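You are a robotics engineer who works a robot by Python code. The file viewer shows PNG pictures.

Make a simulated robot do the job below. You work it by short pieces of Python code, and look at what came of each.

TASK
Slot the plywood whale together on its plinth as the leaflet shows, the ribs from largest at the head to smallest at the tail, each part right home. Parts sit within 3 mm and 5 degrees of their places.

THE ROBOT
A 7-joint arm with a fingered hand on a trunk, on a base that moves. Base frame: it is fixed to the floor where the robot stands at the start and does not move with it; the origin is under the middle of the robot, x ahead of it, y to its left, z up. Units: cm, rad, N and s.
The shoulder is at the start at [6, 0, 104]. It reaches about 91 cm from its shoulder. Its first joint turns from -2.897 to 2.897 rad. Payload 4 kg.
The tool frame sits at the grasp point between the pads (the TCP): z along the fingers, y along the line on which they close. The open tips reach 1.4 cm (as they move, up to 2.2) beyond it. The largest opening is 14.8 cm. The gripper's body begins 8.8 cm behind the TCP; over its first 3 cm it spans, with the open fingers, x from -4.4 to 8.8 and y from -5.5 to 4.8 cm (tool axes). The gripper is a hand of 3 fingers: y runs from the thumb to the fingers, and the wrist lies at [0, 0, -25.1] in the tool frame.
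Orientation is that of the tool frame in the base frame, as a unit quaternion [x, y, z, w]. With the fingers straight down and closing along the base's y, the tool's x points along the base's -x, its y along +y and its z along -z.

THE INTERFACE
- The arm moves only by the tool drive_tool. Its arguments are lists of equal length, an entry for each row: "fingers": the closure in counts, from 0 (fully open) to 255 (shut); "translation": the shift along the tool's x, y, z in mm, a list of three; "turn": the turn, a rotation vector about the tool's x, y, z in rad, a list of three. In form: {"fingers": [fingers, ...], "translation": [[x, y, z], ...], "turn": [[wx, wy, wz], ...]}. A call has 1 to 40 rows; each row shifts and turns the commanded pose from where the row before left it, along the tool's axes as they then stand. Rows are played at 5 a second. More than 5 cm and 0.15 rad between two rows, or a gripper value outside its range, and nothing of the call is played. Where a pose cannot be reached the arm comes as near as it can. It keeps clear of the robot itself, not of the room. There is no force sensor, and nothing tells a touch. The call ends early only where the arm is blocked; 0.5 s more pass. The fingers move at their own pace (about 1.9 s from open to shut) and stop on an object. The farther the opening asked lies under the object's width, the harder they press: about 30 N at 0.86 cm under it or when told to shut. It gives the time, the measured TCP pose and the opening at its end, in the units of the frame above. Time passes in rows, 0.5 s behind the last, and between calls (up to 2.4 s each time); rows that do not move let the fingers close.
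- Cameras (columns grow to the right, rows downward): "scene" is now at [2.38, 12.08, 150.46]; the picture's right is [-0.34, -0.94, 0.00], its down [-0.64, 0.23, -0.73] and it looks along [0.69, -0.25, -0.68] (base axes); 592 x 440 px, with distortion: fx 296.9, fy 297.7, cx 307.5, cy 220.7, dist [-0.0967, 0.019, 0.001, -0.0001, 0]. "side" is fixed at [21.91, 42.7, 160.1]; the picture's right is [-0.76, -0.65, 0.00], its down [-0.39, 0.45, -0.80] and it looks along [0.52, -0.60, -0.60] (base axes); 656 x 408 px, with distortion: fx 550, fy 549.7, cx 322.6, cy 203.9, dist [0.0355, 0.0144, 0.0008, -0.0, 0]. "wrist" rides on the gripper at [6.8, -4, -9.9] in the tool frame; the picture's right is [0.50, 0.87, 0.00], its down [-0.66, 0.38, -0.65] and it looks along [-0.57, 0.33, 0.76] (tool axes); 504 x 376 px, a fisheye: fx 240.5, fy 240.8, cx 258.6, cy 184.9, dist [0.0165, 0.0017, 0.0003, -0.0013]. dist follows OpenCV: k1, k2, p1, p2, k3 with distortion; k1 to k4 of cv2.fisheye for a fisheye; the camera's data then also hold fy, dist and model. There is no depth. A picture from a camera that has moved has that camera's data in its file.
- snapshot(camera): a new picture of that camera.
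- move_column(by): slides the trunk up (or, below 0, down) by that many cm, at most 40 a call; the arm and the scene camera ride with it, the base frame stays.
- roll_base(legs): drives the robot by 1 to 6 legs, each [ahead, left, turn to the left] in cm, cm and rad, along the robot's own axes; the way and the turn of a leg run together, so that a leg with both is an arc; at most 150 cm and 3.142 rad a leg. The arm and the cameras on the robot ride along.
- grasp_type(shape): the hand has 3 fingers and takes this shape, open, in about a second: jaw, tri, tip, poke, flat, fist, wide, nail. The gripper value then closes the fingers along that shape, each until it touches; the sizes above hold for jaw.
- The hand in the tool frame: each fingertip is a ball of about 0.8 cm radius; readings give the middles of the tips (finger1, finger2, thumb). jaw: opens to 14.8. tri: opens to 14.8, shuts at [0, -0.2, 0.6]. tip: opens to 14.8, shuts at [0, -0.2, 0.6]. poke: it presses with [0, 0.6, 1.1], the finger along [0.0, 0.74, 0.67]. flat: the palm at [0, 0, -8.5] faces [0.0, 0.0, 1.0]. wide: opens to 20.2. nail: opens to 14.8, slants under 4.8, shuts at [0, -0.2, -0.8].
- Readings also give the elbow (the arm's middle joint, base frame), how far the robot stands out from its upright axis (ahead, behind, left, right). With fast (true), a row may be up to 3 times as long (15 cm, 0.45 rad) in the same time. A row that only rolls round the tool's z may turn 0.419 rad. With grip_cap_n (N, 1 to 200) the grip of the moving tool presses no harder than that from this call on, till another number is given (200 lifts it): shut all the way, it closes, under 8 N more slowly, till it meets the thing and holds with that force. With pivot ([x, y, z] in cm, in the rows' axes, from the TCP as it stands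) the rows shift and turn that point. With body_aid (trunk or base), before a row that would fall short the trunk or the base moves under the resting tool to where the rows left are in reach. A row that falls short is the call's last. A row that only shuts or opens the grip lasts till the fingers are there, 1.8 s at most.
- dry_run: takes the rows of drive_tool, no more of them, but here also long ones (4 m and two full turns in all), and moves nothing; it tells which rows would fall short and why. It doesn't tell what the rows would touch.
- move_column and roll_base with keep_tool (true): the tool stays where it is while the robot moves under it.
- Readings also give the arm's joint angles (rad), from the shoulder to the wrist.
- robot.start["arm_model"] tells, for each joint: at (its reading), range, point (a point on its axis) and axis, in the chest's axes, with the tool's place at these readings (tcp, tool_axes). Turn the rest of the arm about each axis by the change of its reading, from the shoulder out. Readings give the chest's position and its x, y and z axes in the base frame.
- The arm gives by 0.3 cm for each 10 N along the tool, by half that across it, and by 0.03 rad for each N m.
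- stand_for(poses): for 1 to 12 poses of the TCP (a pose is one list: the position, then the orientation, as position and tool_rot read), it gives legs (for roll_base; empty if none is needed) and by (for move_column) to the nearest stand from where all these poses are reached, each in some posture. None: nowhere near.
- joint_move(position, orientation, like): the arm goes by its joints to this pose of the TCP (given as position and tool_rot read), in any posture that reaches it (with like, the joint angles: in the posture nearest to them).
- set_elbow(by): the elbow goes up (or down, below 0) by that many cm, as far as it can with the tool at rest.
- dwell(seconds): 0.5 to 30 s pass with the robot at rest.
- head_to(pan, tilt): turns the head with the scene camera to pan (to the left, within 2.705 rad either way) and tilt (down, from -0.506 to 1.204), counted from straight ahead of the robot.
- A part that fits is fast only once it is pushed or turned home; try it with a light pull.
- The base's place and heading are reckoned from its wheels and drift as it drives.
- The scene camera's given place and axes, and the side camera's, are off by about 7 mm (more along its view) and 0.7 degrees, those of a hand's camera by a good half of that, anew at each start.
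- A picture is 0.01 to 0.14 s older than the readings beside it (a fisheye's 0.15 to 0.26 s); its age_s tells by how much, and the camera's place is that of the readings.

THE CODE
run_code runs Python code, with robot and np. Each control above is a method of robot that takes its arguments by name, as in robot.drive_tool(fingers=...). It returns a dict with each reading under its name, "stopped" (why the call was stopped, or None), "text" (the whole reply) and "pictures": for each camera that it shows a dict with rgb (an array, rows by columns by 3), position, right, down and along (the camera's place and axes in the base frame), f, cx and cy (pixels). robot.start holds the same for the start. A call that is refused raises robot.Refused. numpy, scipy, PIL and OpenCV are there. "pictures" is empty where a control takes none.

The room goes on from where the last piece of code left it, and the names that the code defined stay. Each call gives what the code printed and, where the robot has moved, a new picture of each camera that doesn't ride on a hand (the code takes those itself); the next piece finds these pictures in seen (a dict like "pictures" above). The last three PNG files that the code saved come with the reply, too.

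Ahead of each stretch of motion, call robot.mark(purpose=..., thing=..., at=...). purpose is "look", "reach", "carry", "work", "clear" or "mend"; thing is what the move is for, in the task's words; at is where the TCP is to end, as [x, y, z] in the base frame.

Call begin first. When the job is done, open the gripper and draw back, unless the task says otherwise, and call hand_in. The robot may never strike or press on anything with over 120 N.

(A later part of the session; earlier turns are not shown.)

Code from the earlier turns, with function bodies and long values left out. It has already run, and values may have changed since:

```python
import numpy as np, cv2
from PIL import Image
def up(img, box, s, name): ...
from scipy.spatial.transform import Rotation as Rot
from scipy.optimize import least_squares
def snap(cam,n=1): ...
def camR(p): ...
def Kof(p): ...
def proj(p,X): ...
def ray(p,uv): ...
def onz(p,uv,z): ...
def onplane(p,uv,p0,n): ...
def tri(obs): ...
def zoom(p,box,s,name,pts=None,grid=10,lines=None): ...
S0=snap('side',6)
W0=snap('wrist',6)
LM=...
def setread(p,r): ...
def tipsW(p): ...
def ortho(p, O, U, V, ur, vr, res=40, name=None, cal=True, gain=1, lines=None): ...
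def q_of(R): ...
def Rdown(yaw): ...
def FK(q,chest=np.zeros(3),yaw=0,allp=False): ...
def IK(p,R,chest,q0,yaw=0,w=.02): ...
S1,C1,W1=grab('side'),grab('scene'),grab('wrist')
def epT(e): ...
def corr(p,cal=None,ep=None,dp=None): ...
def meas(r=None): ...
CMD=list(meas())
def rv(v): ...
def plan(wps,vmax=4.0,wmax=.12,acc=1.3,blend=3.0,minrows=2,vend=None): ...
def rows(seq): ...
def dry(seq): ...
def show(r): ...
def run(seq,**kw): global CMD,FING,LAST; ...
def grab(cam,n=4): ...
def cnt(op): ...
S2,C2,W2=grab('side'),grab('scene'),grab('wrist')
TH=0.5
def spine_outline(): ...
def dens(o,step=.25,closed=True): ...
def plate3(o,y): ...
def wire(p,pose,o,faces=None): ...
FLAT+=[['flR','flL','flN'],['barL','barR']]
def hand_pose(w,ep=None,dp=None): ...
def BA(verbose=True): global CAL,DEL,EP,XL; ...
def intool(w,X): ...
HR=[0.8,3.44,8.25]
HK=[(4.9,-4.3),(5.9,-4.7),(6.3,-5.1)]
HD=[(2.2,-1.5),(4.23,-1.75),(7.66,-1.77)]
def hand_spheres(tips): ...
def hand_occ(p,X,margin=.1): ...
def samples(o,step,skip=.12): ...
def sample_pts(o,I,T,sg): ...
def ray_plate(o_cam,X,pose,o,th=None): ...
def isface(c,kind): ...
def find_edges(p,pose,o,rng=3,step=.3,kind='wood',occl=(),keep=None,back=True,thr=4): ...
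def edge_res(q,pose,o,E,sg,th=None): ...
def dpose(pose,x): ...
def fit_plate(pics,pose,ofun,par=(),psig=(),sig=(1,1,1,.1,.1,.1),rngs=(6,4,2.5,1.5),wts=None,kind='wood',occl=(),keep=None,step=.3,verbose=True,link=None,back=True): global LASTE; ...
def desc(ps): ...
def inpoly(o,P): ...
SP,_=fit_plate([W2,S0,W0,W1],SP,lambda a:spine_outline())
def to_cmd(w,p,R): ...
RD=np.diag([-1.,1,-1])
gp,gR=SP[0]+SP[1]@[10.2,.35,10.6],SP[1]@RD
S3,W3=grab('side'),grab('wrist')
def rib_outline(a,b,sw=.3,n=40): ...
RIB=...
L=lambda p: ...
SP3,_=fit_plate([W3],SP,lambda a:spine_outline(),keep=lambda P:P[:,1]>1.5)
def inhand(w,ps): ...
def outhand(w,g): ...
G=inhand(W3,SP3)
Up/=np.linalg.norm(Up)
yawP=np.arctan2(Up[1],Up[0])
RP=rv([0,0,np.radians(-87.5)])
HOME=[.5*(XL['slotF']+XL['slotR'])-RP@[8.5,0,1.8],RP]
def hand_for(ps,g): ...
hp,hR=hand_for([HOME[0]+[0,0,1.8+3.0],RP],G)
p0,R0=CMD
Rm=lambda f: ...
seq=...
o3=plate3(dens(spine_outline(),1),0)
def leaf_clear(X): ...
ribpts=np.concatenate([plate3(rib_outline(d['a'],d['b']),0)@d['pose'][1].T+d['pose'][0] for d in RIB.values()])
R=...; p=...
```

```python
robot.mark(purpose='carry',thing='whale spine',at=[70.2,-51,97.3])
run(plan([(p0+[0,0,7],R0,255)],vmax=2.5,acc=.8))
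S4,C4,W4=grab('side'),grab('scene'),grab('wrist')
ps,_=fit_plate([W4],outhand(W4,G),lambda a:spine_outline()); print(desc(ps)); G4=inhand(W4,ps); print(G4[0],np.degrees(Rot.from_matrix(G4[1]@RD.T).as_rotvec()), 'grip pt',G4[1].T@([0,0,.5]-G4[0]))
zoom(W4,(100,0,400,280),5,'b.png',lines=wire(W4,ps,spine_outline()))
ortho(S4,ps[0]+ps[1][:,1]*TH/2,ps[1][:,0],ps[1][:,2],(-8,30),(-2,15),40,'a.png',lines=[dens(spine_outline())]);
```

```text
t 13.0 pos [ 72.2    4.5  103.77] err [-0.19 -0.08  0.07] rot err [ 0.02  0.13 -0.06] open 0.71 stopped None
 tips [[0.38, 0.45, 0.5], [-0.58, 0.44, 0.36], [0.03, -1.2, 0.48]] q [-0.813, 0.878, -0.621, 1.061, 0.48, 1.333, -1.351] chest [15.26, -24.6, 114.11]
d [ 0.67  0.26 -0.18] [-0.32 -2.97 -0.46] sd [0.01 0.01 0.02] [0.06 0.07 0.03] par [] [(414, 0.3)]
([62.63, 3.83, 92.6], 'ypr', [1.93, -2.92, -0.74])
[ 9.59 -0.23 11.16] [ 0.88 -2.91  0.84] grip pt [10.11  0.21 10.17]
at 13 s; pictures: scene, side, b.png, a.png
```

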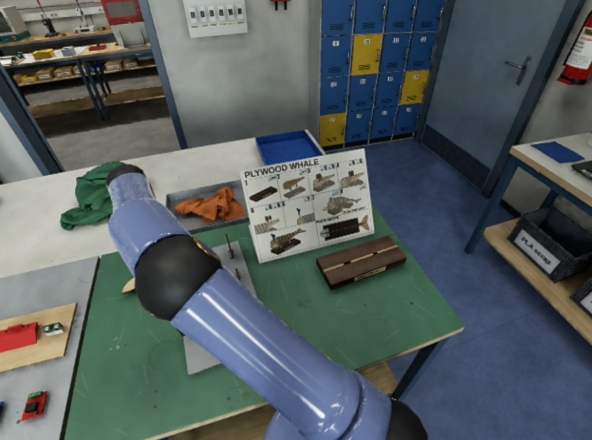

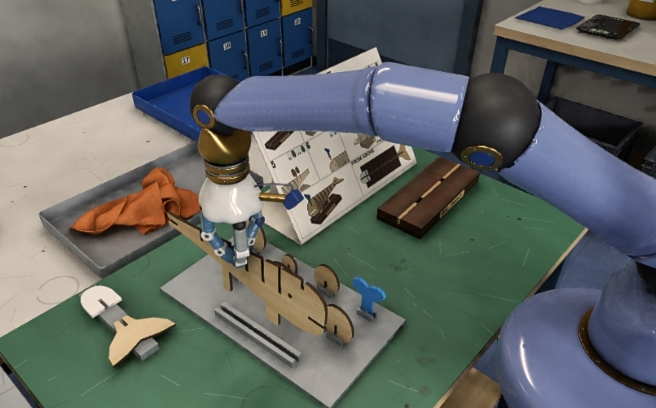

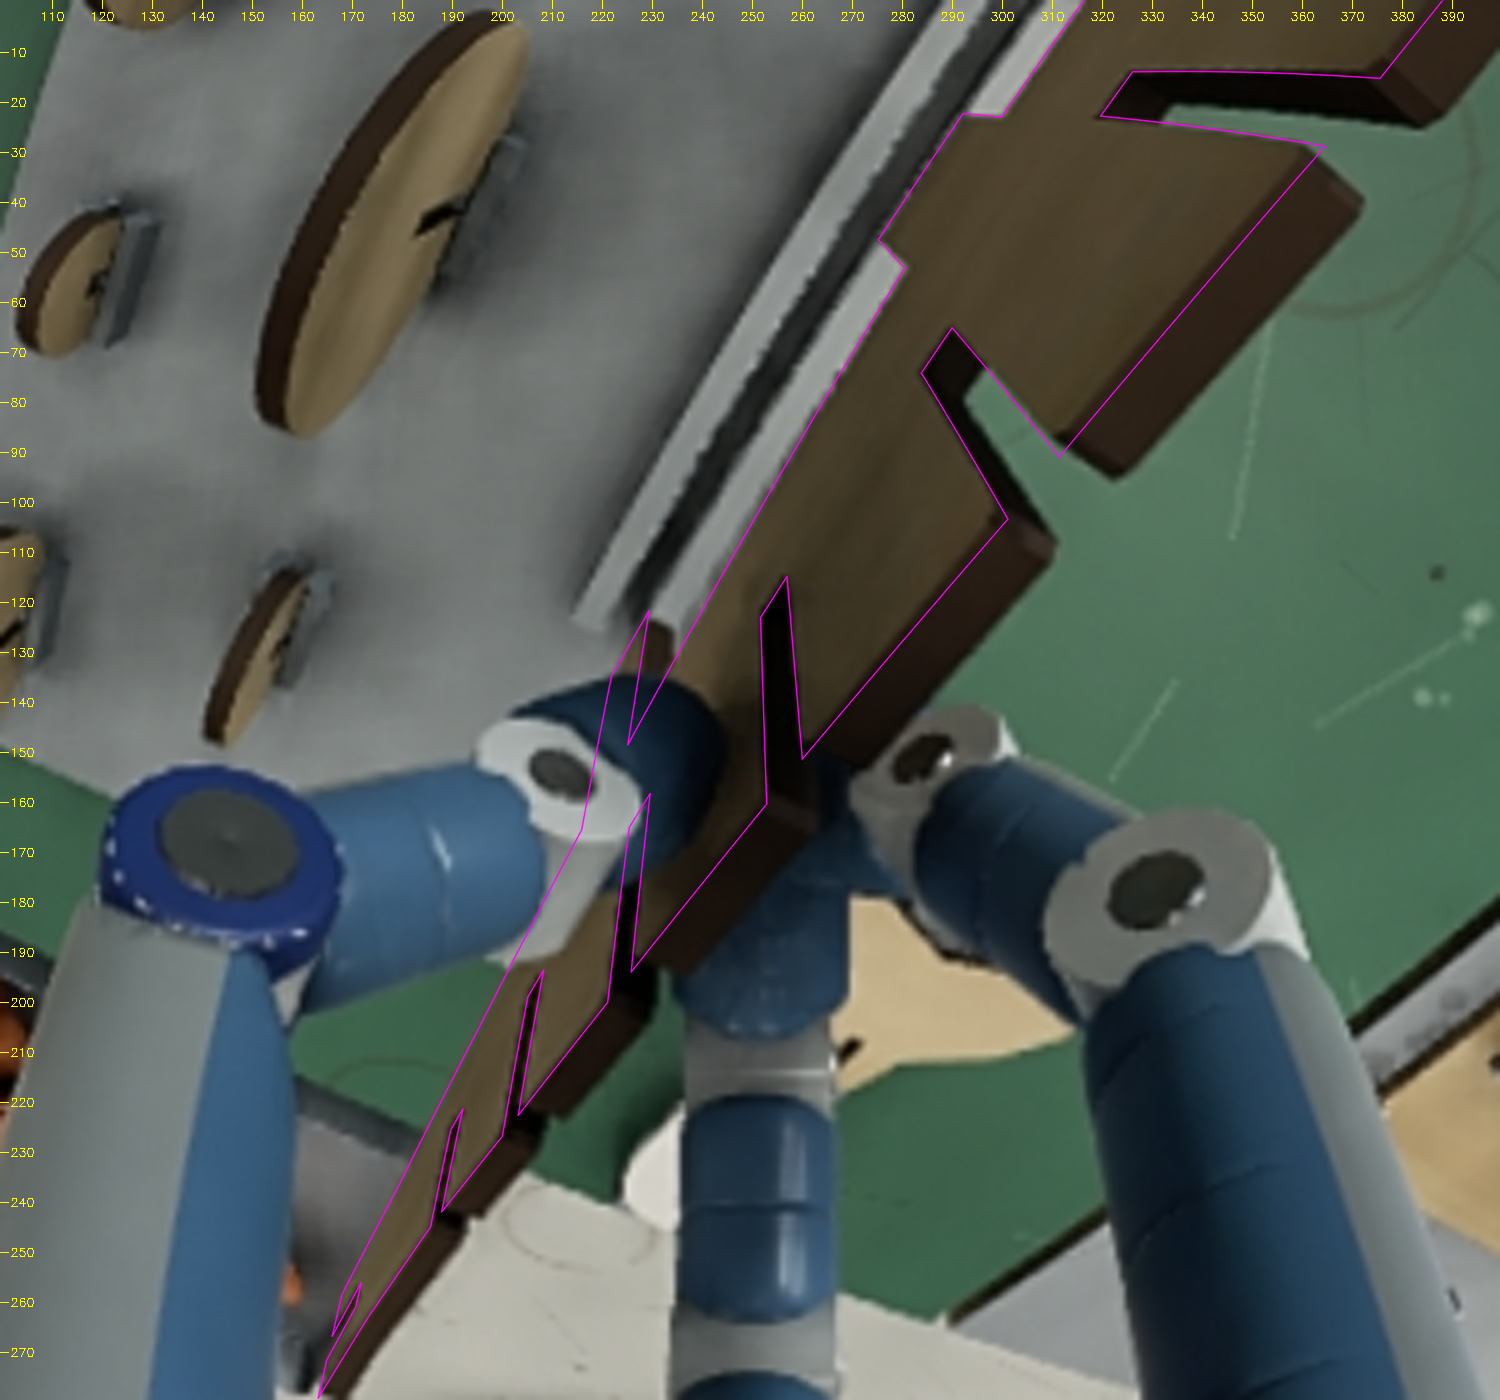

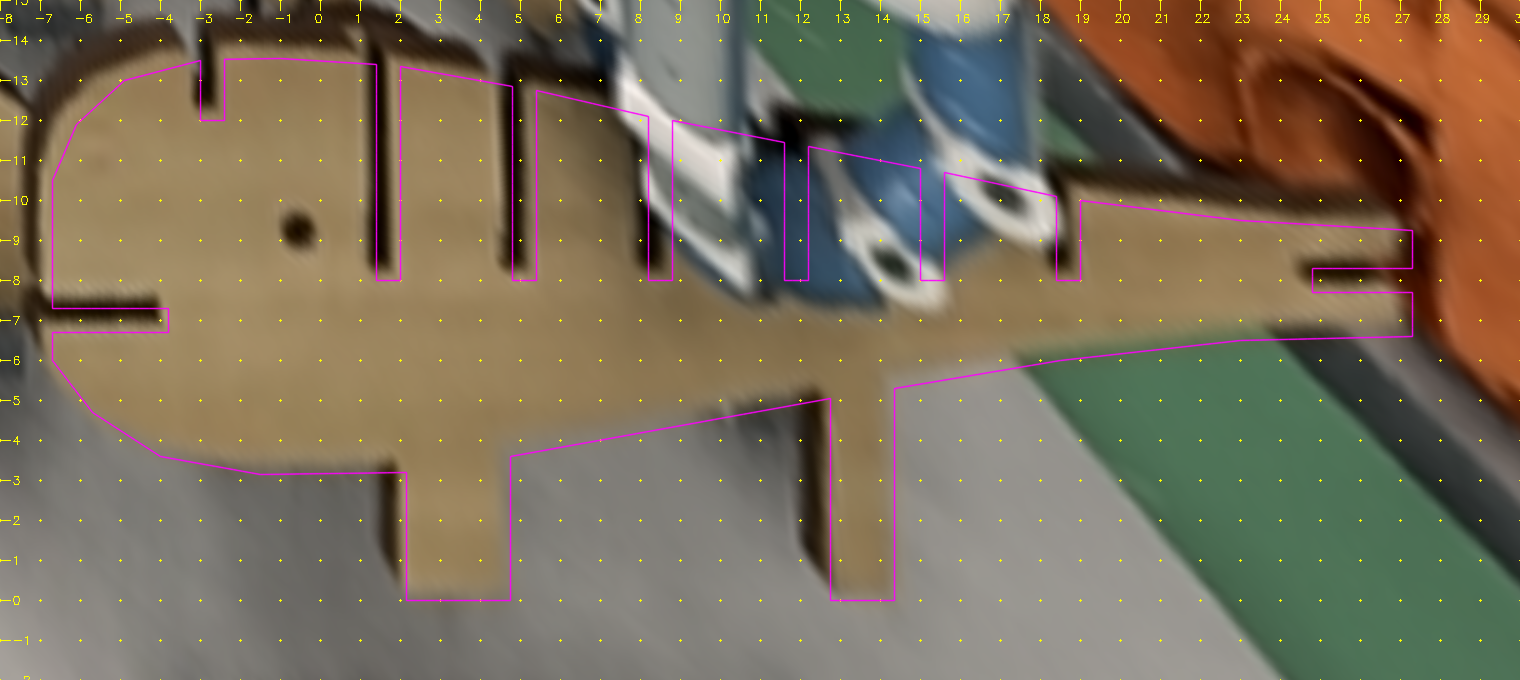

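```python
SO0=spine_outline()
def fit_shape(items,o0,sig=.08,rng=1.5,kind='wood',iters=2,step=.2):
    """items: [(pic,pose,keep)], every picture gets its own pose; vertices move"""
    o=o0.copy(); poses=[it[1] for it in items]; n=len(items)
    for it_ in range(iters):
        Es=[find_edges(p,ps,o,rng,step,kind,keep=k) for (p,_,k),ps in zip(items,poses)]; Q=[corr(it[0]) for it in items]
        def f(x):
            oo=o0+x[6*n:].reshape(-1,2)
            return np.concatenate([edge_res(q,dpose(ps,x[6*i:6*i+6]),oo,E,sg)/.5 for i,(q,ps,(E,sg)) in enumerate(zip(Q,poses,Es))]+[x[6*n:]/sig,(x[:6*n].reshape(-1,6)/[.1,.1,.1,.005,.005,.005]).ravel()])
        s=least_squares(f,np.r_[np.zeros(6*n),(o-o0).ravel()],loss='cauchy',max_nfev=12)
        poses=[dpose(ps,s.x[6*i:6*i+6]) for i,ps in enumerate(poses)]; o=o0+s.x[6*n:].reshape(-1,2)
    return o,poses
psS,_=fit_plate([S4],ps,lambda a:SO0,sig=(.3,.3,.15,.01,.02,.01),rngs=(2.5,2,1.5))
up_=lambda P:P[:,1]>1.6
SO,pp=fit_shape([(S0,SP,up_),(W2,SP,up_),(W3,SP3,up_),(W4,ps,None),(S4,psS,None),(W0,SP,up_)],SO0)
print(np.c_[SO0,SO].round(2).tolist())
ortho(S4,pp[4][0]+pp[4][1][:,1]*TH/2,pp[4][1][:,0],pp[4][1][:,2],(-8,30),(-2,15),40,'a.png',lines=[dens(SO)]);
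zoom(W4,(200,0,400,200),7,'b.png',lines=wire(W4,pp[3],SO,(1,-1)))
```

```text
d [-0.34  0.16  0.44] [ 0.4  -0.24  0.14] sd [0.08 0.07 0.11] [0.1  0.11 0.07] par [] [(521, 0.17)]
[[-6.7, 7.3, -6.53, 7.29], [-6.7, 10.5, -6.57, 10.48], [-6.1, 11.9, -6.11, 11.9], [-4.9, 13.0, -4.93, 13.02], [-3.0, 13.5, -2.91, 13.61], [-3.0, 12.0, -2.67, 11.97], [-2.4, 12.0, -2.14, 12.03], [-2.4, 13.53, -2.13, 13.59], [-1.0, 13.55, -1.0, 13.62], [1.4, 13.4, 1.54, 13.42], [1.4, 8.0, 1.54, 8.01], [2.0, 8.0, 2.13, 7.99], [2.0, 13.35, 2.13, 13.36], [4.8, 12.85, 4.8, 12.85], [4.8, 8.0, 4.83, 7.98], [5.4, 8.0, 5.42, 8.05], [5.4, 12.75, 5.41, 12.74], [8.2, 12.1, 8.13, 12.17], [8.2, 8.0, 8.13, 7.93], [8.8, 8.0, 8.75, 8.0], [8.8, 12.0, 8.74, 12.09], [11.6, 11.45, 11.5, 11.52], [11.6, 8.0, 11.47, 7.93], [12.2, 8.0, 12.06, 7.98], [12.2, 11.35, 12.03, 11.42], [15.0, 10.8, 14.82, 10.87], [15.0, 8.0, 14.74, 7.91], [15.6, 8.0, 15.47, 7.99], [15.6, 10.7, 15.34, 10.76], [18.4, 10.1, 18.1, 10.2], [18.4, 8.0, 18.02, 7.84], [19.0, 8.0, 18.9, 7.97], [19.0, 10.0, 18.61, 10.14], [23.0, 9.5, 23.02, 9.49], [27.3, 9.25, 27.17, 9.27], [27.3, 8.3, 26.5, 8.26], [24.8, 8.3, 24.52, 8.3], [24.8, 7.7, 23.88, 7.59], [27.3, 7.7, 26.59, 7.69], [27.3, 6.6, 26.75, 6.78], [23.0, 6.5, 23.0, 6.5], [18.5, 6.0, 18.49, 6.08], [14.35, 5.3, 14.26, 5.32], [14.35, 0.0, 14.32, -0.02], [12.75, 0.0, 12.64, 0.0], [12.75, 5.05, 12.7, 5.02], [4.75, 3.6, 4.77, 3.68], [4.75, 0.0, 4.77, -0.03], [2.15, 0.0, 2.25, -0.13], [2.15, 3.2, 2.21, 3.21], [-1.5, 3.15, -1.51, 3.13], [-4.0, 3.6, -3.95, 3.69], [-5.7, 4.7, -5.69, 4.66], [-6.7, 6.0, -6.6, 5.95], [-6.7, 6.7, -6.51, 6.7], [-3.8, 6.7, -3.64, 6.68], [-3.8, 7.3, -3.52, 7.3]]
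at 13 s; pictures: a.png, b.png
```

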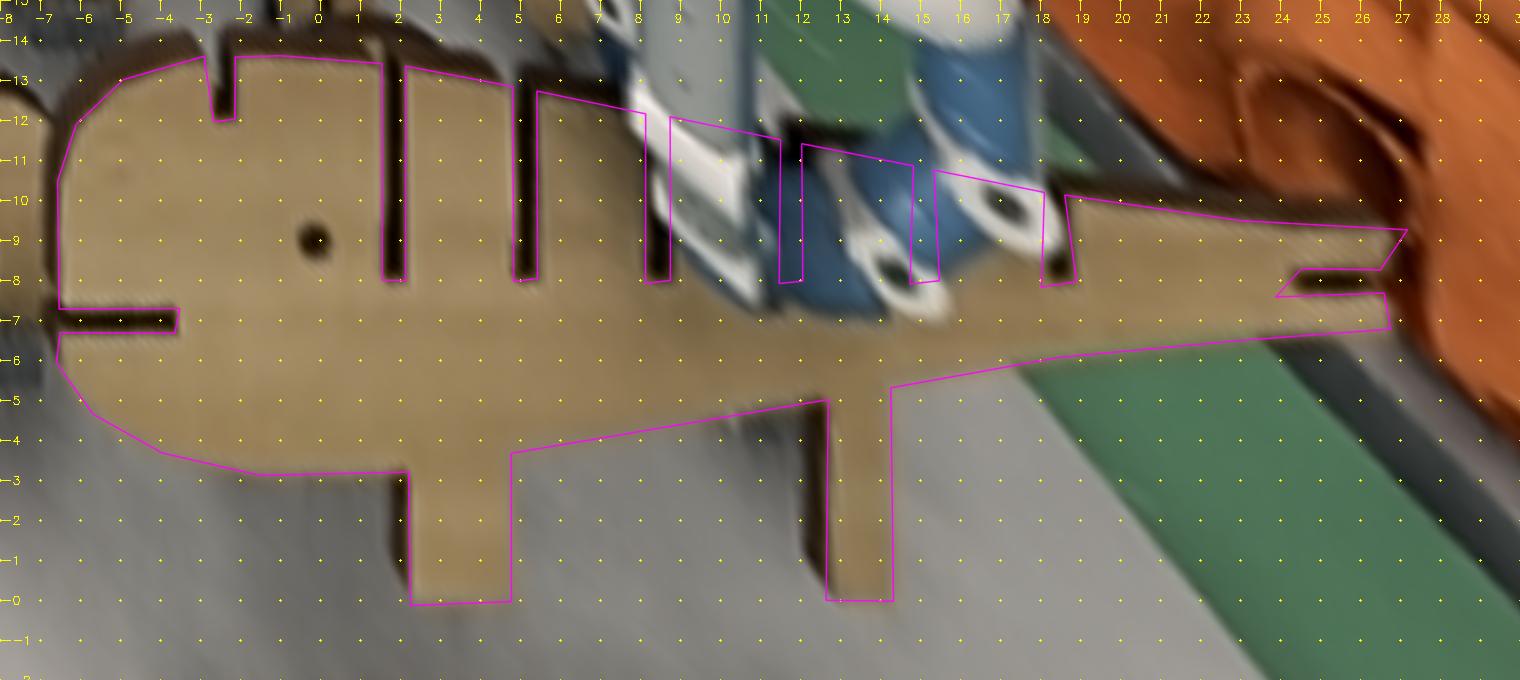

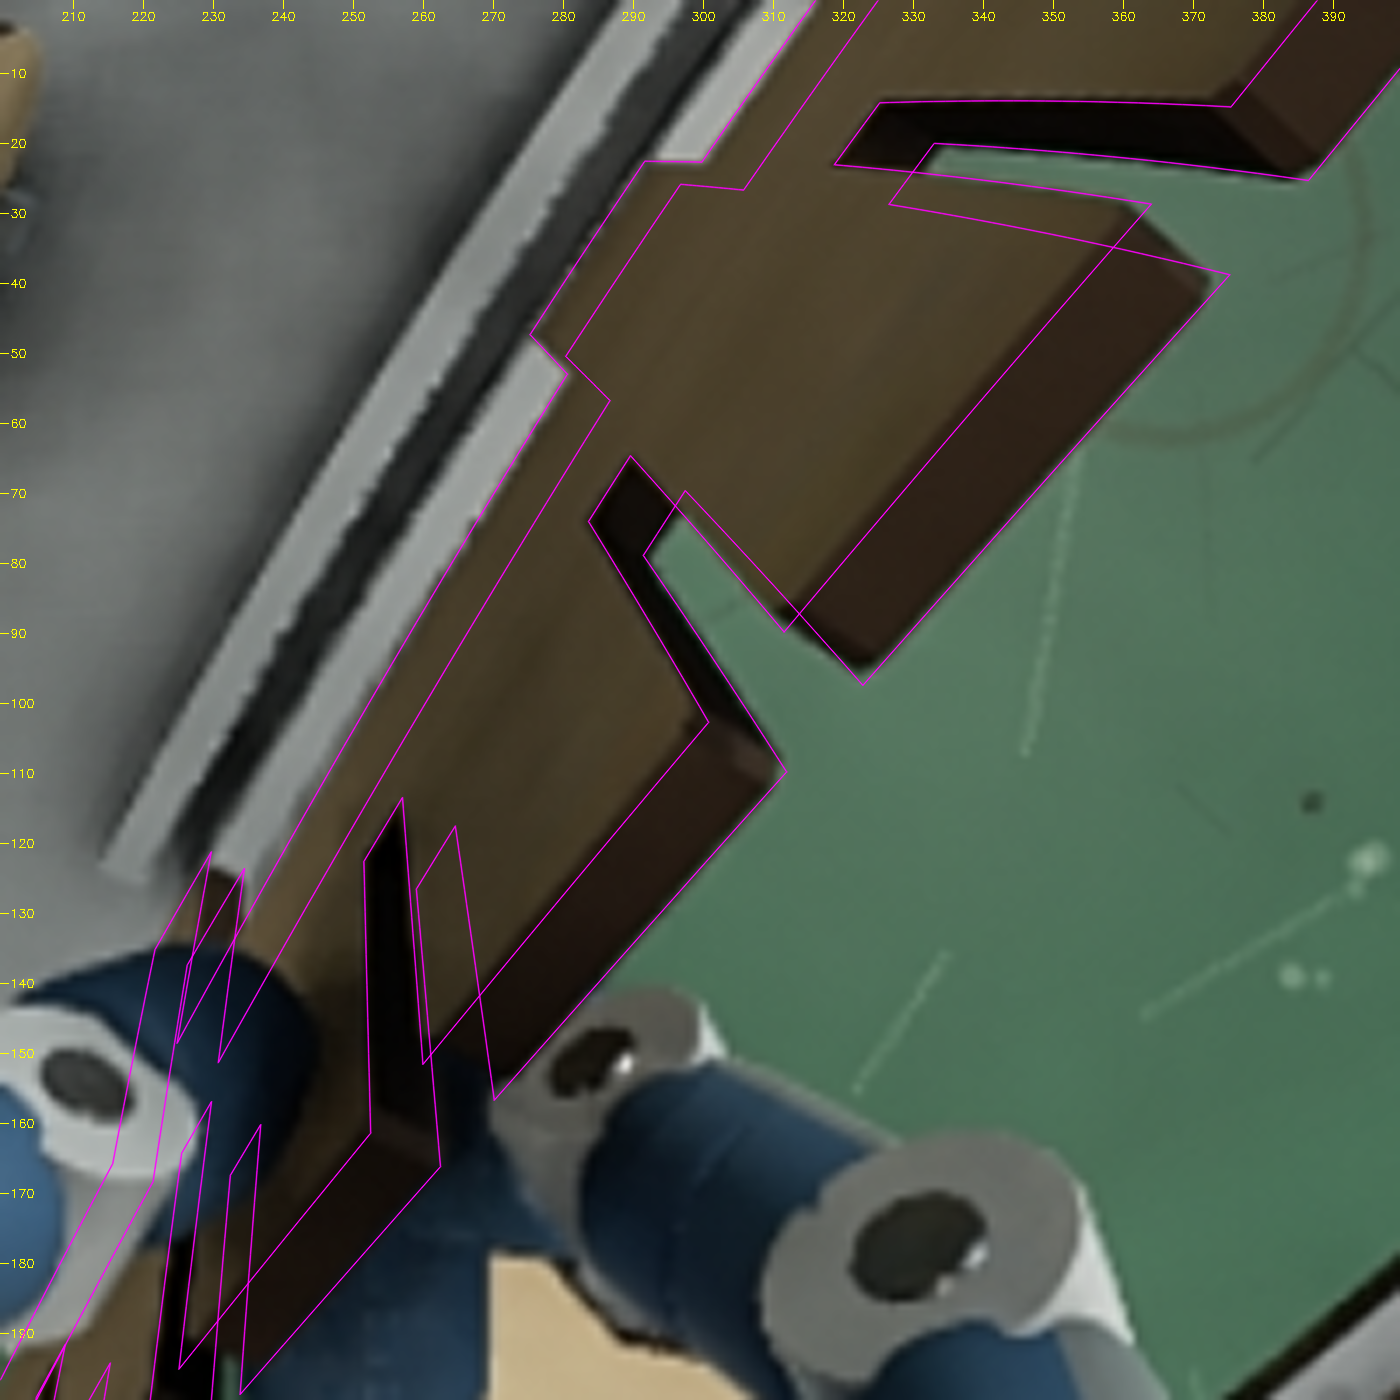

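```python
SO=SO0.copy(); G=G4
hp,hR=hand_for([HOME[0]+[0,0,1.8+2.8],RP],G); print(hp)
p0,R0=CMD
Rm=lambda f:rv(f*Rot.from_matrix(hR@R0.T).as_rotvec())@R0
seq=plan([(p0+[0,-.3,8.3],Rm(.02),255,3.5),(np.array([69,-16,112]),Rm(.45),255,8),(np.array([hp[0]-.3,hp[1]+5,109]),hR,255,6),(hp,hR,255)],vmax=3.3,wmax=.10,acc=.8)
o3=plate3(dens(SO,1),0)
print(min(np.linalg.norm(((o3@G[1].T+G[0])@R.T+p)[:,None]-ribpts[None],axis=2).min() for p,R,f in seq),min(leaf_clear((o3@G[1].T+G[0])@R.T+p) for p,R,f in seq))
run(seq)
S5,C5,W5=grab('side'),grab('scene'),grab('wrist')
ps5,_=fit_plate([W5],outhand(W5,G),lambda a:SO); print(desc(ps5)); G5=inhand(W5,ps5); print(G5[0],np.degrees(Rot.from_matrix(G5[1]@RD.T).as_rotvec()), 'grip pt',G5[1].T@([0,0,.5]-G5[0]))
zoom(W5,(0,0,504,376),3,'a.png',grid=20,lines=wire(W5,ps5,SO),pts=proj(corr(W5),np.array(list(XL.values()))))
zoom(S5,(360,100,510,250),8,'b.png',lines=wire(S5,ps5,SO))
```

```text
[ 69.91 -50.86 101.55]
5.990014290268675 8.929822564495263
t 18.4 pos [ 69.86 -50.8  101.54] err [-0.05  0.06 -0.01] rot err [-0.02  0.17 -0.17] open 0.72 stopped None
 tips [[0.38, 0.45, 0.5], [-0.51, 0.45, 0.42], [0.03, -1.2, 0.48]] q [0.017, 0.904, -0.93, 1.286, 0.754, 1.326, -1.007] chest [15.22, -24.8, 113.83]
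d [ 0.58  0.18 -0.46] [ 0.1  -2.76 -0.39] sd [0.01 0.01 0.02] [0.05 0.07 0.03] par [] [(402, 0.26)]
([69.41, -41.25, 90.41], 'ypr', [-88.06, -2.78, -0.06])
[ 8.98 -0.06 11.6 ] [ 0.79 -5.68  1.2 ] grip pt [10.04  0.12 10.15]
at 18 s; pictures: scene, side, a.png, b.png
```

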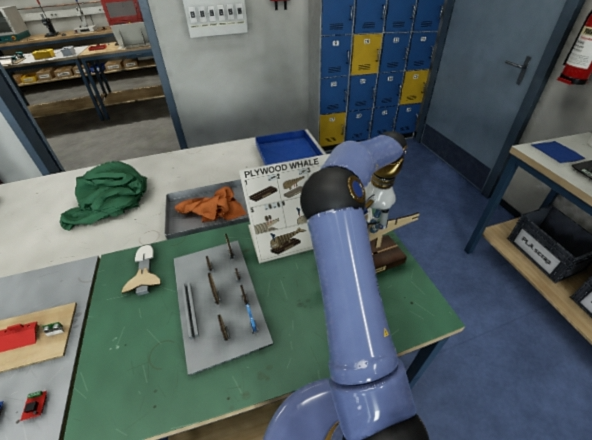

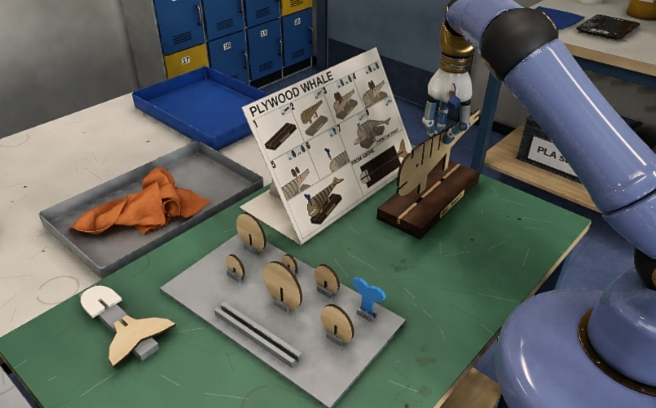

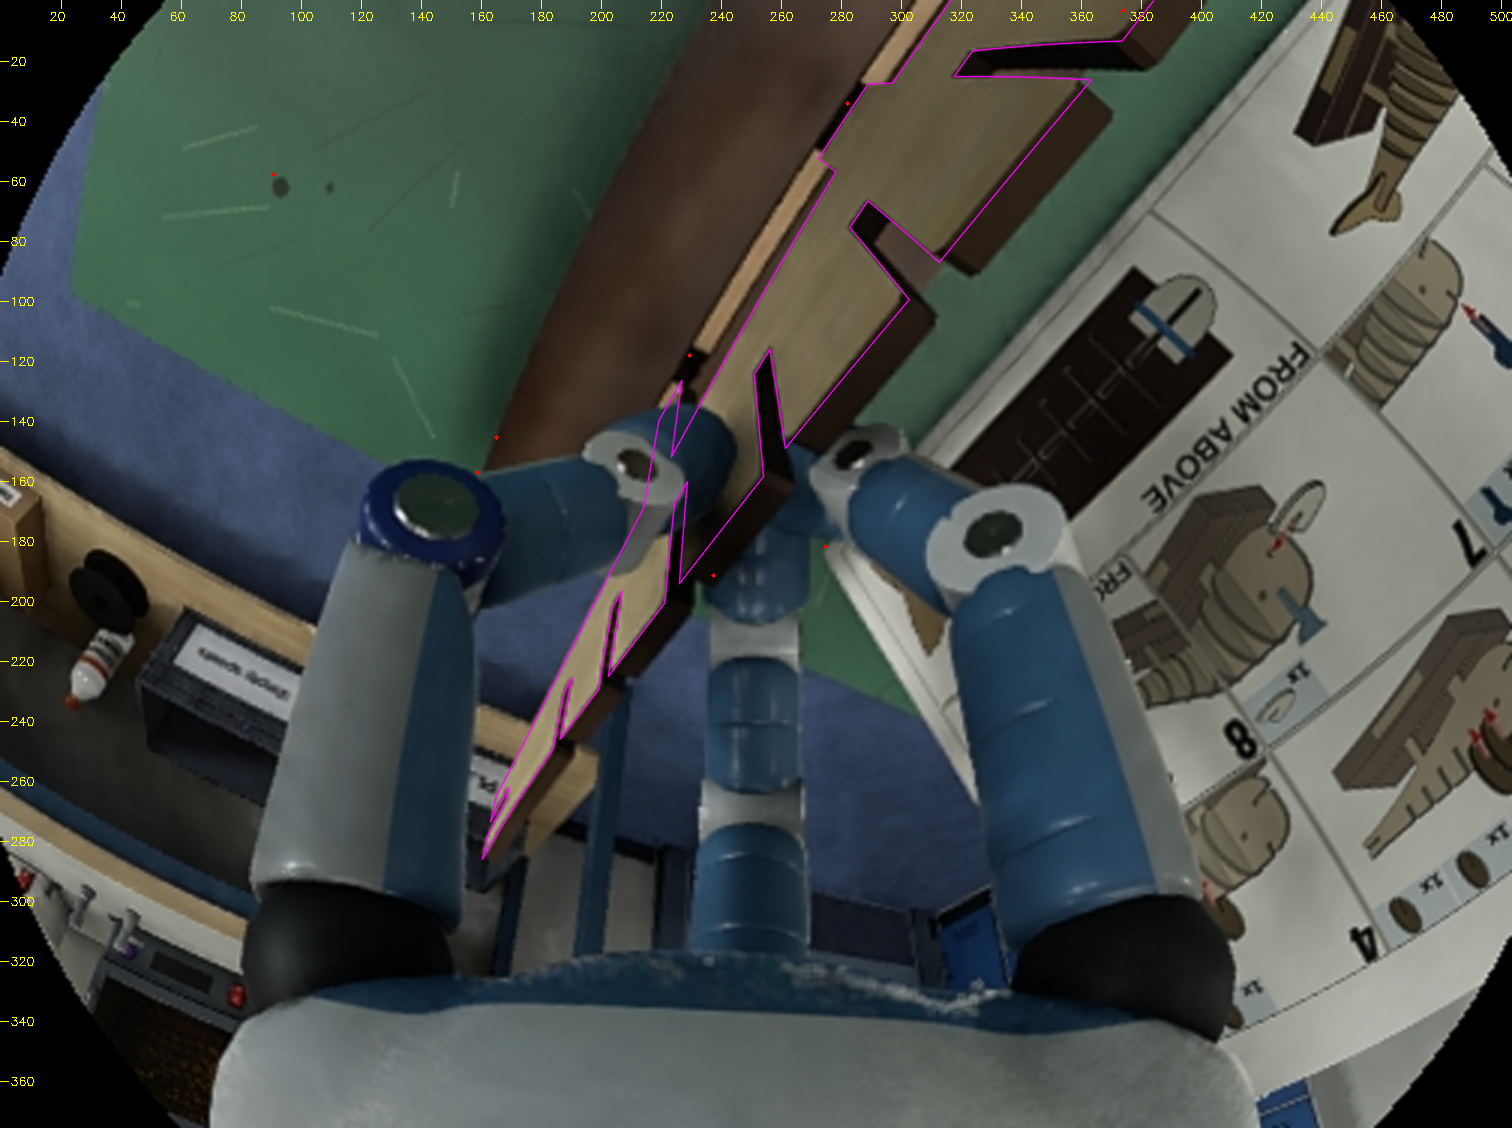

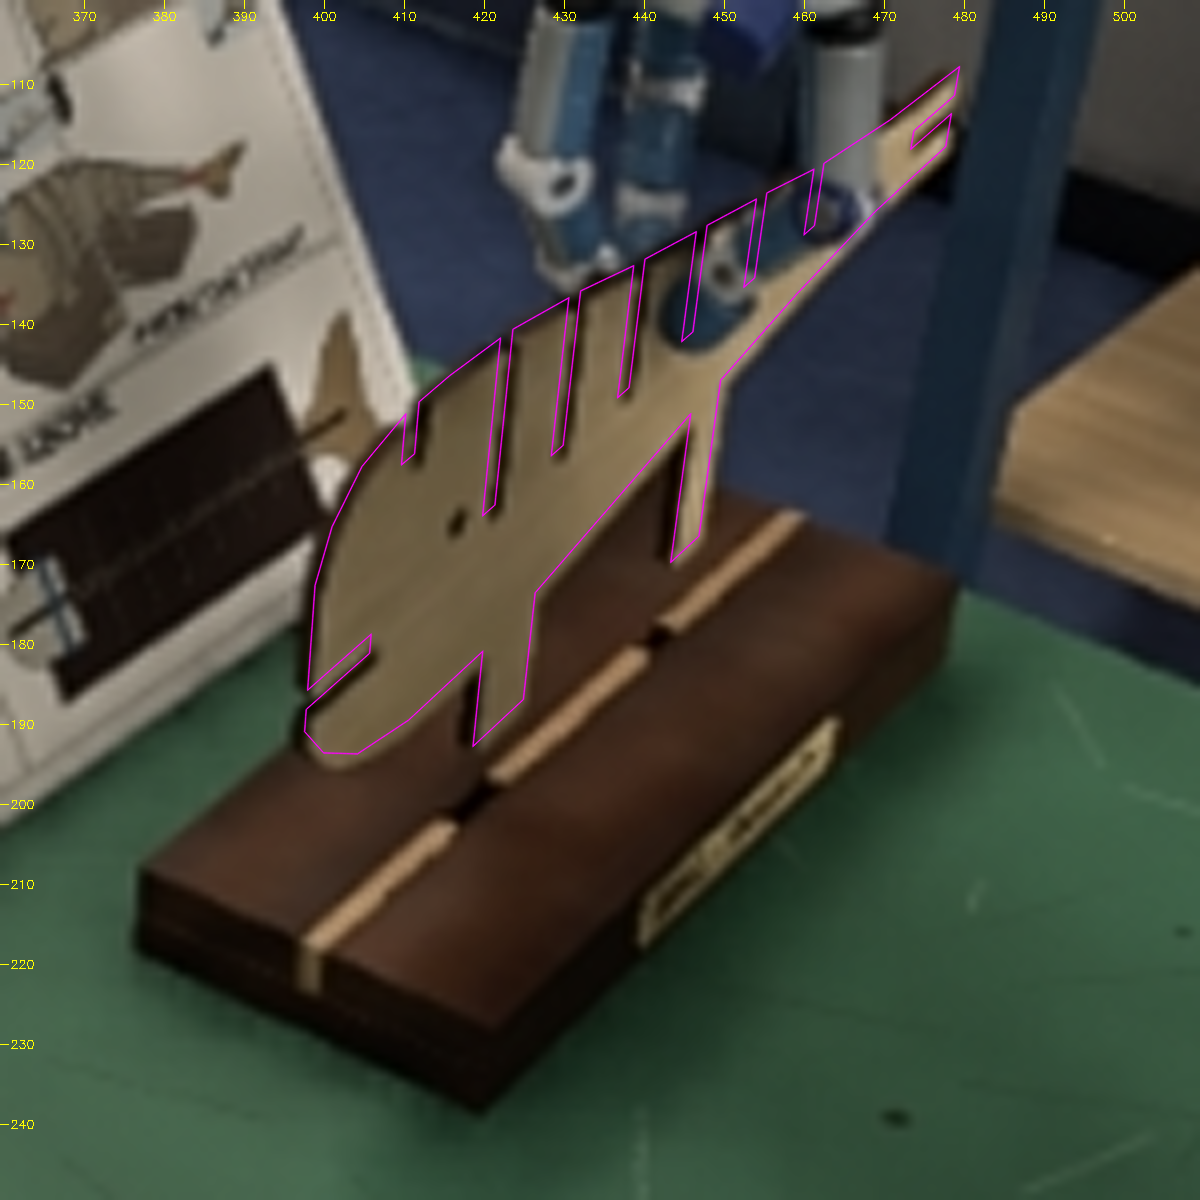

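```python
zoom(W5,(205,0,325,145),10,'a.png',lines=wire(W5,ps5,SO))
zoom(W5,(60,0,230,170),8,'b.png',pts=proj(corr(W5),np.array(list(XL.values()))))
ortho(W1,HOME[0]+[0,0,1.8],RP[:,0],RP[:,1],(-2,18),(-2.5,2.5),70,'c.png',gain=1.4);
```

```text
at 18 s; pictures: a.png, b.png, c.png
```

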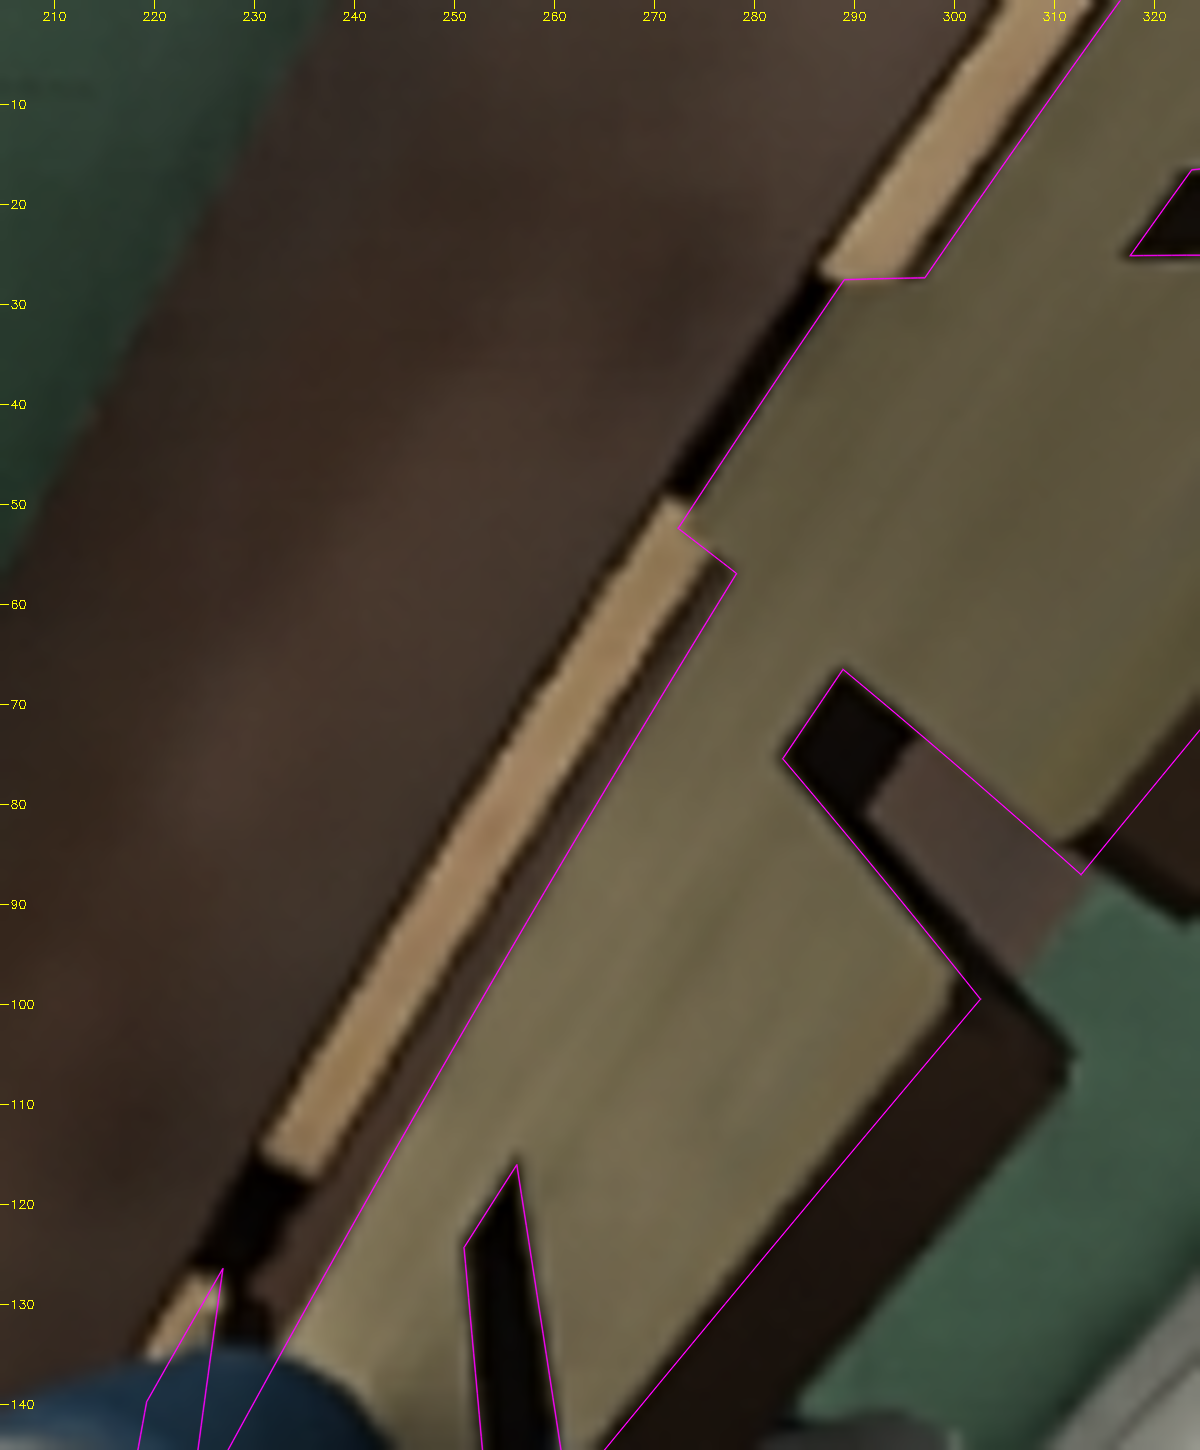

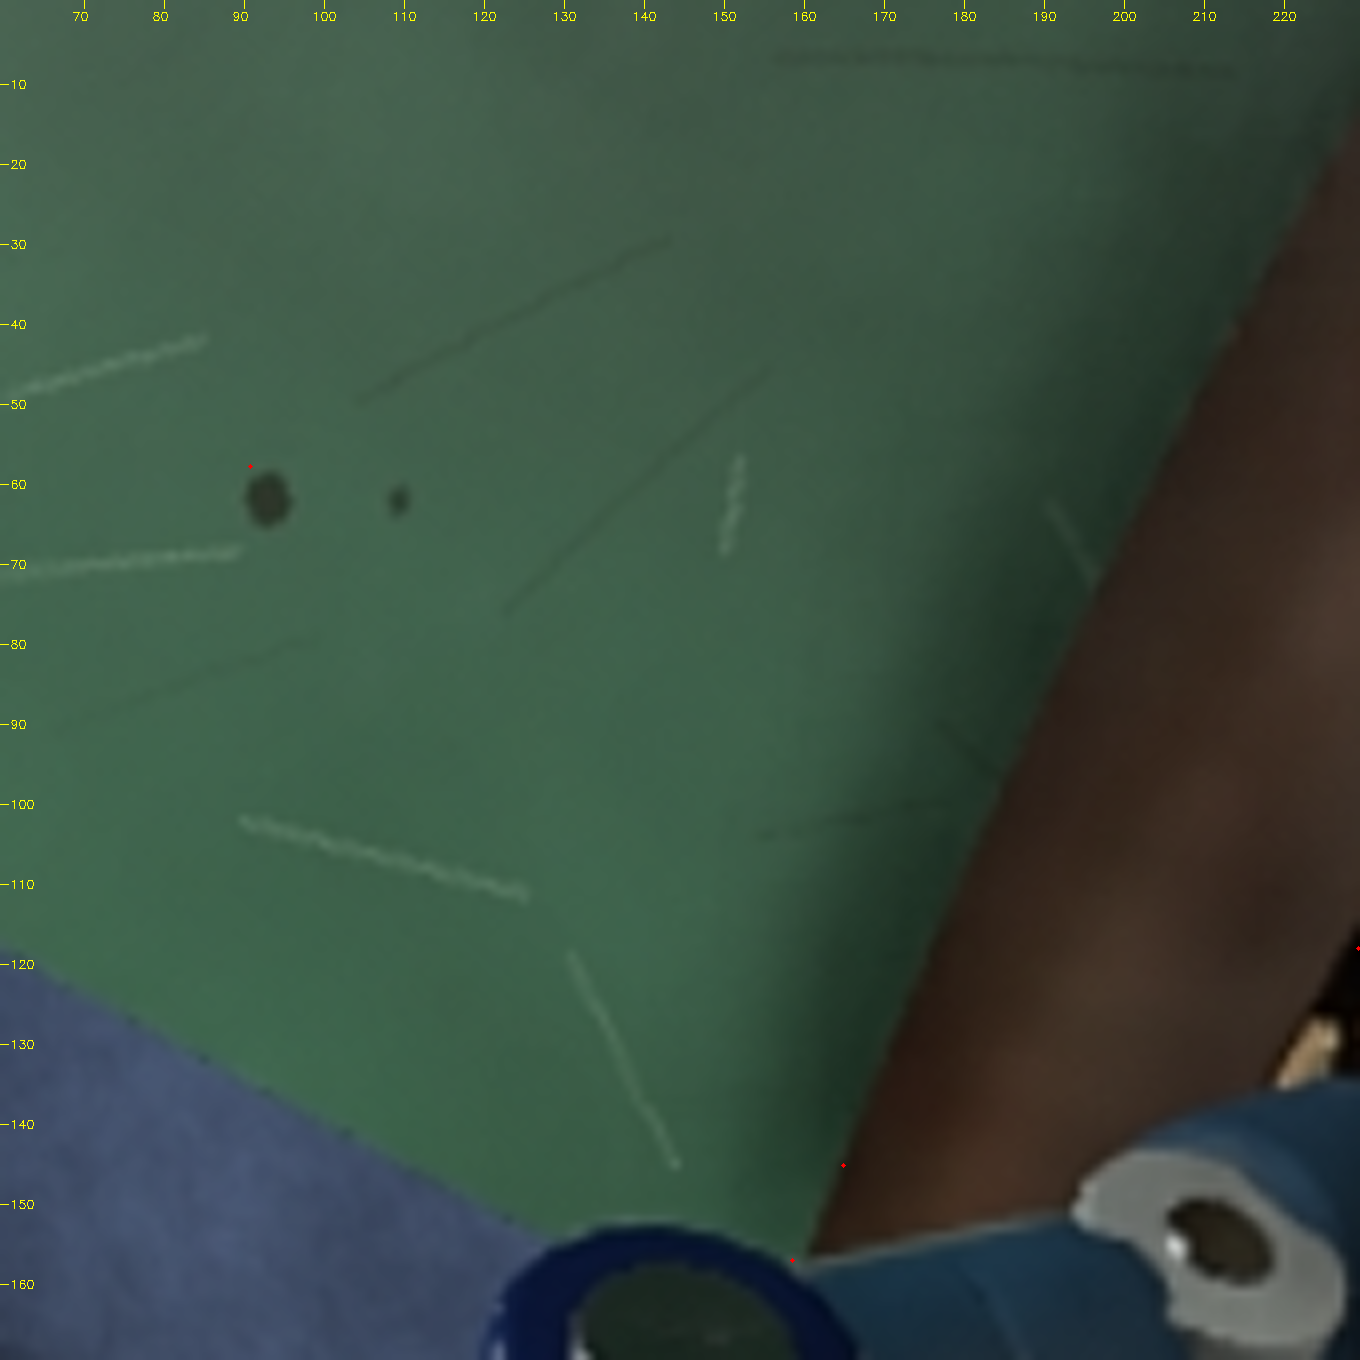

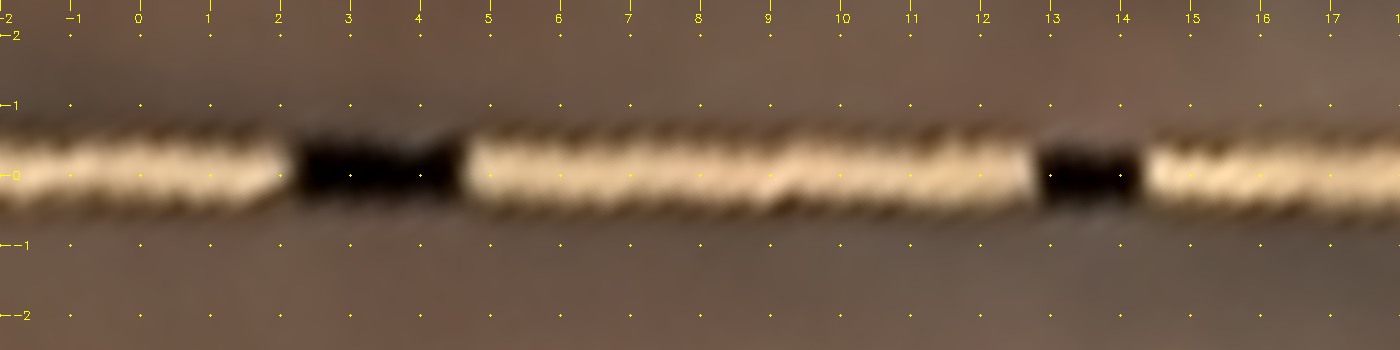

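```python
LM['spot1'].append((W5,(93.1,61.8))); LM['spot5']=[(W5,(109.4,62.1)),(W1,(185.0,35.0)),(C1,(404.2,297.5))]; FLAT[0].append('spot5')
LM['slotR'].append((W5,(229.8,122.0))); LM['slotF'].append((W5,(281.2,39.3)))
LM['leafV']=[(W5,(383.0,70.3)),(W1,(201.9,173.6))]
zoom(W1,(170,20,220,50),12,'b.png',grid=5); zoom(W1,(180,160,230,190),12,'c.png',grid=5); zoom(W5,(360,55,410,85),12,'a.png',grid=5)
```

```text
at 18 s; pictures: b.png, c.png, a.png
```

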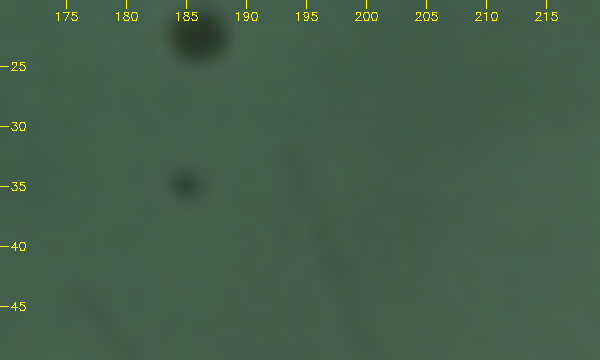

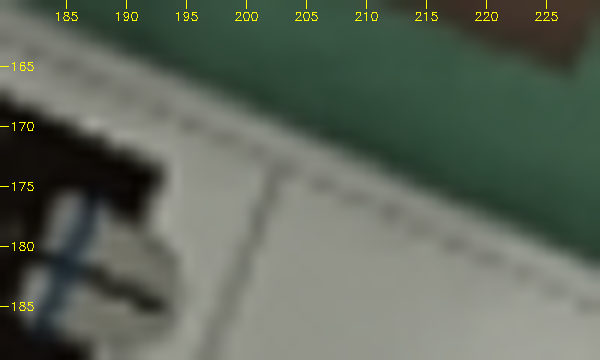

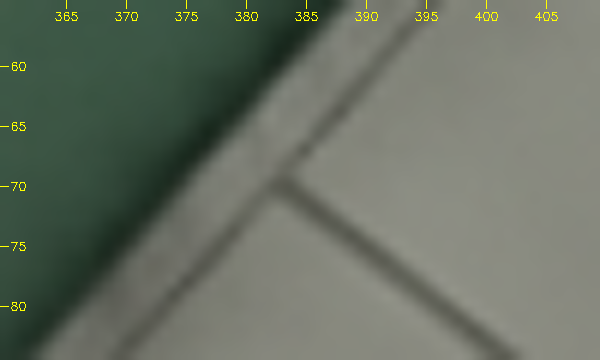

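```python
LM['leafV']=[(W5,(382.8,69.5)),(W1,(202.7,173.6))]
LM['leafP1']=[(W5,(378.0,88.3)),(W1,(193.3,173.3)),(S0,(360.0+7.6,187.3)),(C1,(324.6,240.3))]
LM['leafP2']=[(W5,(410.6,117.8)),(S0,(360.0,166.6)),(C1,(322.3,225.3))]
BA()
ps5=outhand(W5,G5)
def foot(ps,O,R): return [((np.array([[a,-.25,0],[b,-.25,0],[b,.25,0],[a,.25,0],[a,-.25,0]])@ps[1].T+ps[0]-O)@R)[:,:2] for a,b in ((2.15,4.75),(12.75,14.35))]
HOME=[.5*(XL['slotF']+XL['slotR'])-RP@[8.5,0,1.8],RP]; print(desc(HOME),desc(ps5))
a=ortho(W5,HOME[0]+[0,0,1.8],RP[:,0],RP[:,1],(-1,17),(-1.5,1.5),80,gain=1.4,lines=foot(ps5,HOME[0],RP))
b=ortho(W1,HOME[0]+[0,0,1.8],RP[:,0],RP[:,1],(-1,17),(-1.5,1.5),80,gain=1.4)
c=ortho(W5,HOME[0]+[0,0,1.8],RP[:,0],RP[:,1],(-1,17),(-1.5,1.5),80,gain=1.4)
Image.fromarray(np.r_[a,b,c]).save('a.png')
zoom(S5,(360,100,510,250),8,'b.png',lines=wire(S5,ps5,SO))
```

```text
side [ 0.14  0.23 -0.3 ] [0.04 0.15 0.25]
scene [0.18 0.08 0.57] [-0.3  -0.24 -0.55]
wrist [0.57 0.26 0.18] [ 0.13 -0.04  0.19]
del -0.19940882623522765 {0: (array([-0.2 ,  0.47]), np.float64(0.22594416390854255)), 1: (array([0., 0.]), np.float64(0.0))}
scene [ 0.01 -0.03 -0.  ] [ 0.06 -0.04 -0.08]
wrist [-0.01  0.04  0.01] [0.09 0.   0.08]
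wrist [-0.   -0.02 -0.04] [ 0.04 -0.14  0.04]
scene [-0.    0.02 -0.01] [-0.05 -0.    0.01]
wrist [ 0.08 -0.17 -0.05] [-0.14 -0.04  0.05]
wrist [-0.05  0.15  0.11] [ 0.06  0.13 -0.05]
trayA [ 53.47 -15.86  85.7 ] [0.2, 0.0, 0.1, 0.1, 0.3]
trayB [52.34  5.9  85.71] [0.2, 0.3, 0.5, 0.1]
trayC [92.26  7.87 85.69] [0.5, 0.1, 0.4, 0.3, 0.3]
leafBL [ 81.22 -18.74  85.11] [0.3, 0.1, 0.5, 0.1, 0.4, 0.1]
leafFoot [100.5  -19.21  84.98] [0.2, 0.3, 0.2]
leafTL [ 97.07 -19.64 110.76] [0.0, 0.0]
eye [62.17  3.54 94.35] [0.4, 0.3, 0.8]
tail [89.39  4.83 94.96] [0.1, 0.3, 0.5, 0.3]
spot1 [ 51.36 -56.89  84.86] [0.2, 0.3, 0.1, 0.1, 0.2, 0.2]
stain [ 62.26 -26.33  84.87] [0.4, 0.7, 0.3, 0.2, 0.3]
spot4 [ 73.18 -24.62  84.87] [0.1, 0.1, 0.1]
spot3 [44.03 -2.37 84.88] [0.1, 0.2]
plNLt [ 63.69 -36.43  87.95] [0.1, 0.3, 0.2, 0.1]
plNLb [ 63.76 -36.57  84.89] [0.1, 0.7, 0.4, 0.0]
plNRt [ 64.96 -63.35  87.95] [0.2, 0.0, 0.1]
plNRb [ 64.94 -63.48  84.88] [0.1, 0.3, 0.2]
plFRt [ 75.85 -62.91  87.95] [0.1, 0.2, 0.1]
leafBR [ 80.61 -60.74  85.13] [0.6, 0.4, 0.0, 0.2]
slotR [ 69.96 -54.59  87.96] [0.2, 0.2, 0.1, 0.0, 0.0]
slotF [ 69.54 -44.41  87.95] [0.1, 0.5, 0.1, 0.2]
plFLt [ 74.65 -35.92  87.95] [0.1, 0.1, 0.2]
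spot2 [ 55.67 -43.76  84.87] [0.1, 0.1, 0.2]
trayD [ 93.17 -13.99  85.7 ] [0.1, 0.1]
flR [81.95 11.81 86.97] [0.7, 0.4]
flL [82.39 23.4  86.96] [0.4, 0.2, 0.2]
flN [83.55 17.54 86.96] [0.2, 0.2]
barL [81.33 19.21 86.35] [0.2, 0.2]
barR [81.22 15.97 86.33] [0.2, 0.2]
barRb [81.24 16.11 84.88] [0.1, 0.1]
ribFs [ 87.2  -10.58  89.8 ] [0.4, 0.2]
ribBs [71.72 -3.64 90.68] [0.1, 0.0]
spot5 [ 53.64 -56.    84.87] [0.1, 0.1, 0.1]
leafV [ 80.71 -39.81  86.66] [0.1, 0.1]
leafP1 [ 81.62 -41.89  87.  ] [0.1, 0.3, 0.2, 0.2]
leafP2 [ 84.21 -41.98  91.59] [0.0, 0.1, 0.1]
[[-0.7, -0.0], [2.0, 1.1], [0.6, 1.7], [-0.2, -0.7], [0.8, 0.5], [-0.2, 0.4], [-1.1, -0.7], [1.1, -0.1], [0.6, -0.4], [0.7, -0.6], [-2.2, 0.1], [-0.3, 0.4], [1.8, -2.1], [0.6, -1.6], [-1.1, 1.6], [-0.0, 0.7], [1.0, 3.8]]
([69.38, -41.01, 86.16], 'ypr', [-87.5, 0.0, 0.0]) ([69.31, -41.08, 90.52], 'ypr', [-88.1, -2.71, -0.19])
at 18 s; pictures: a.png, b.png
```

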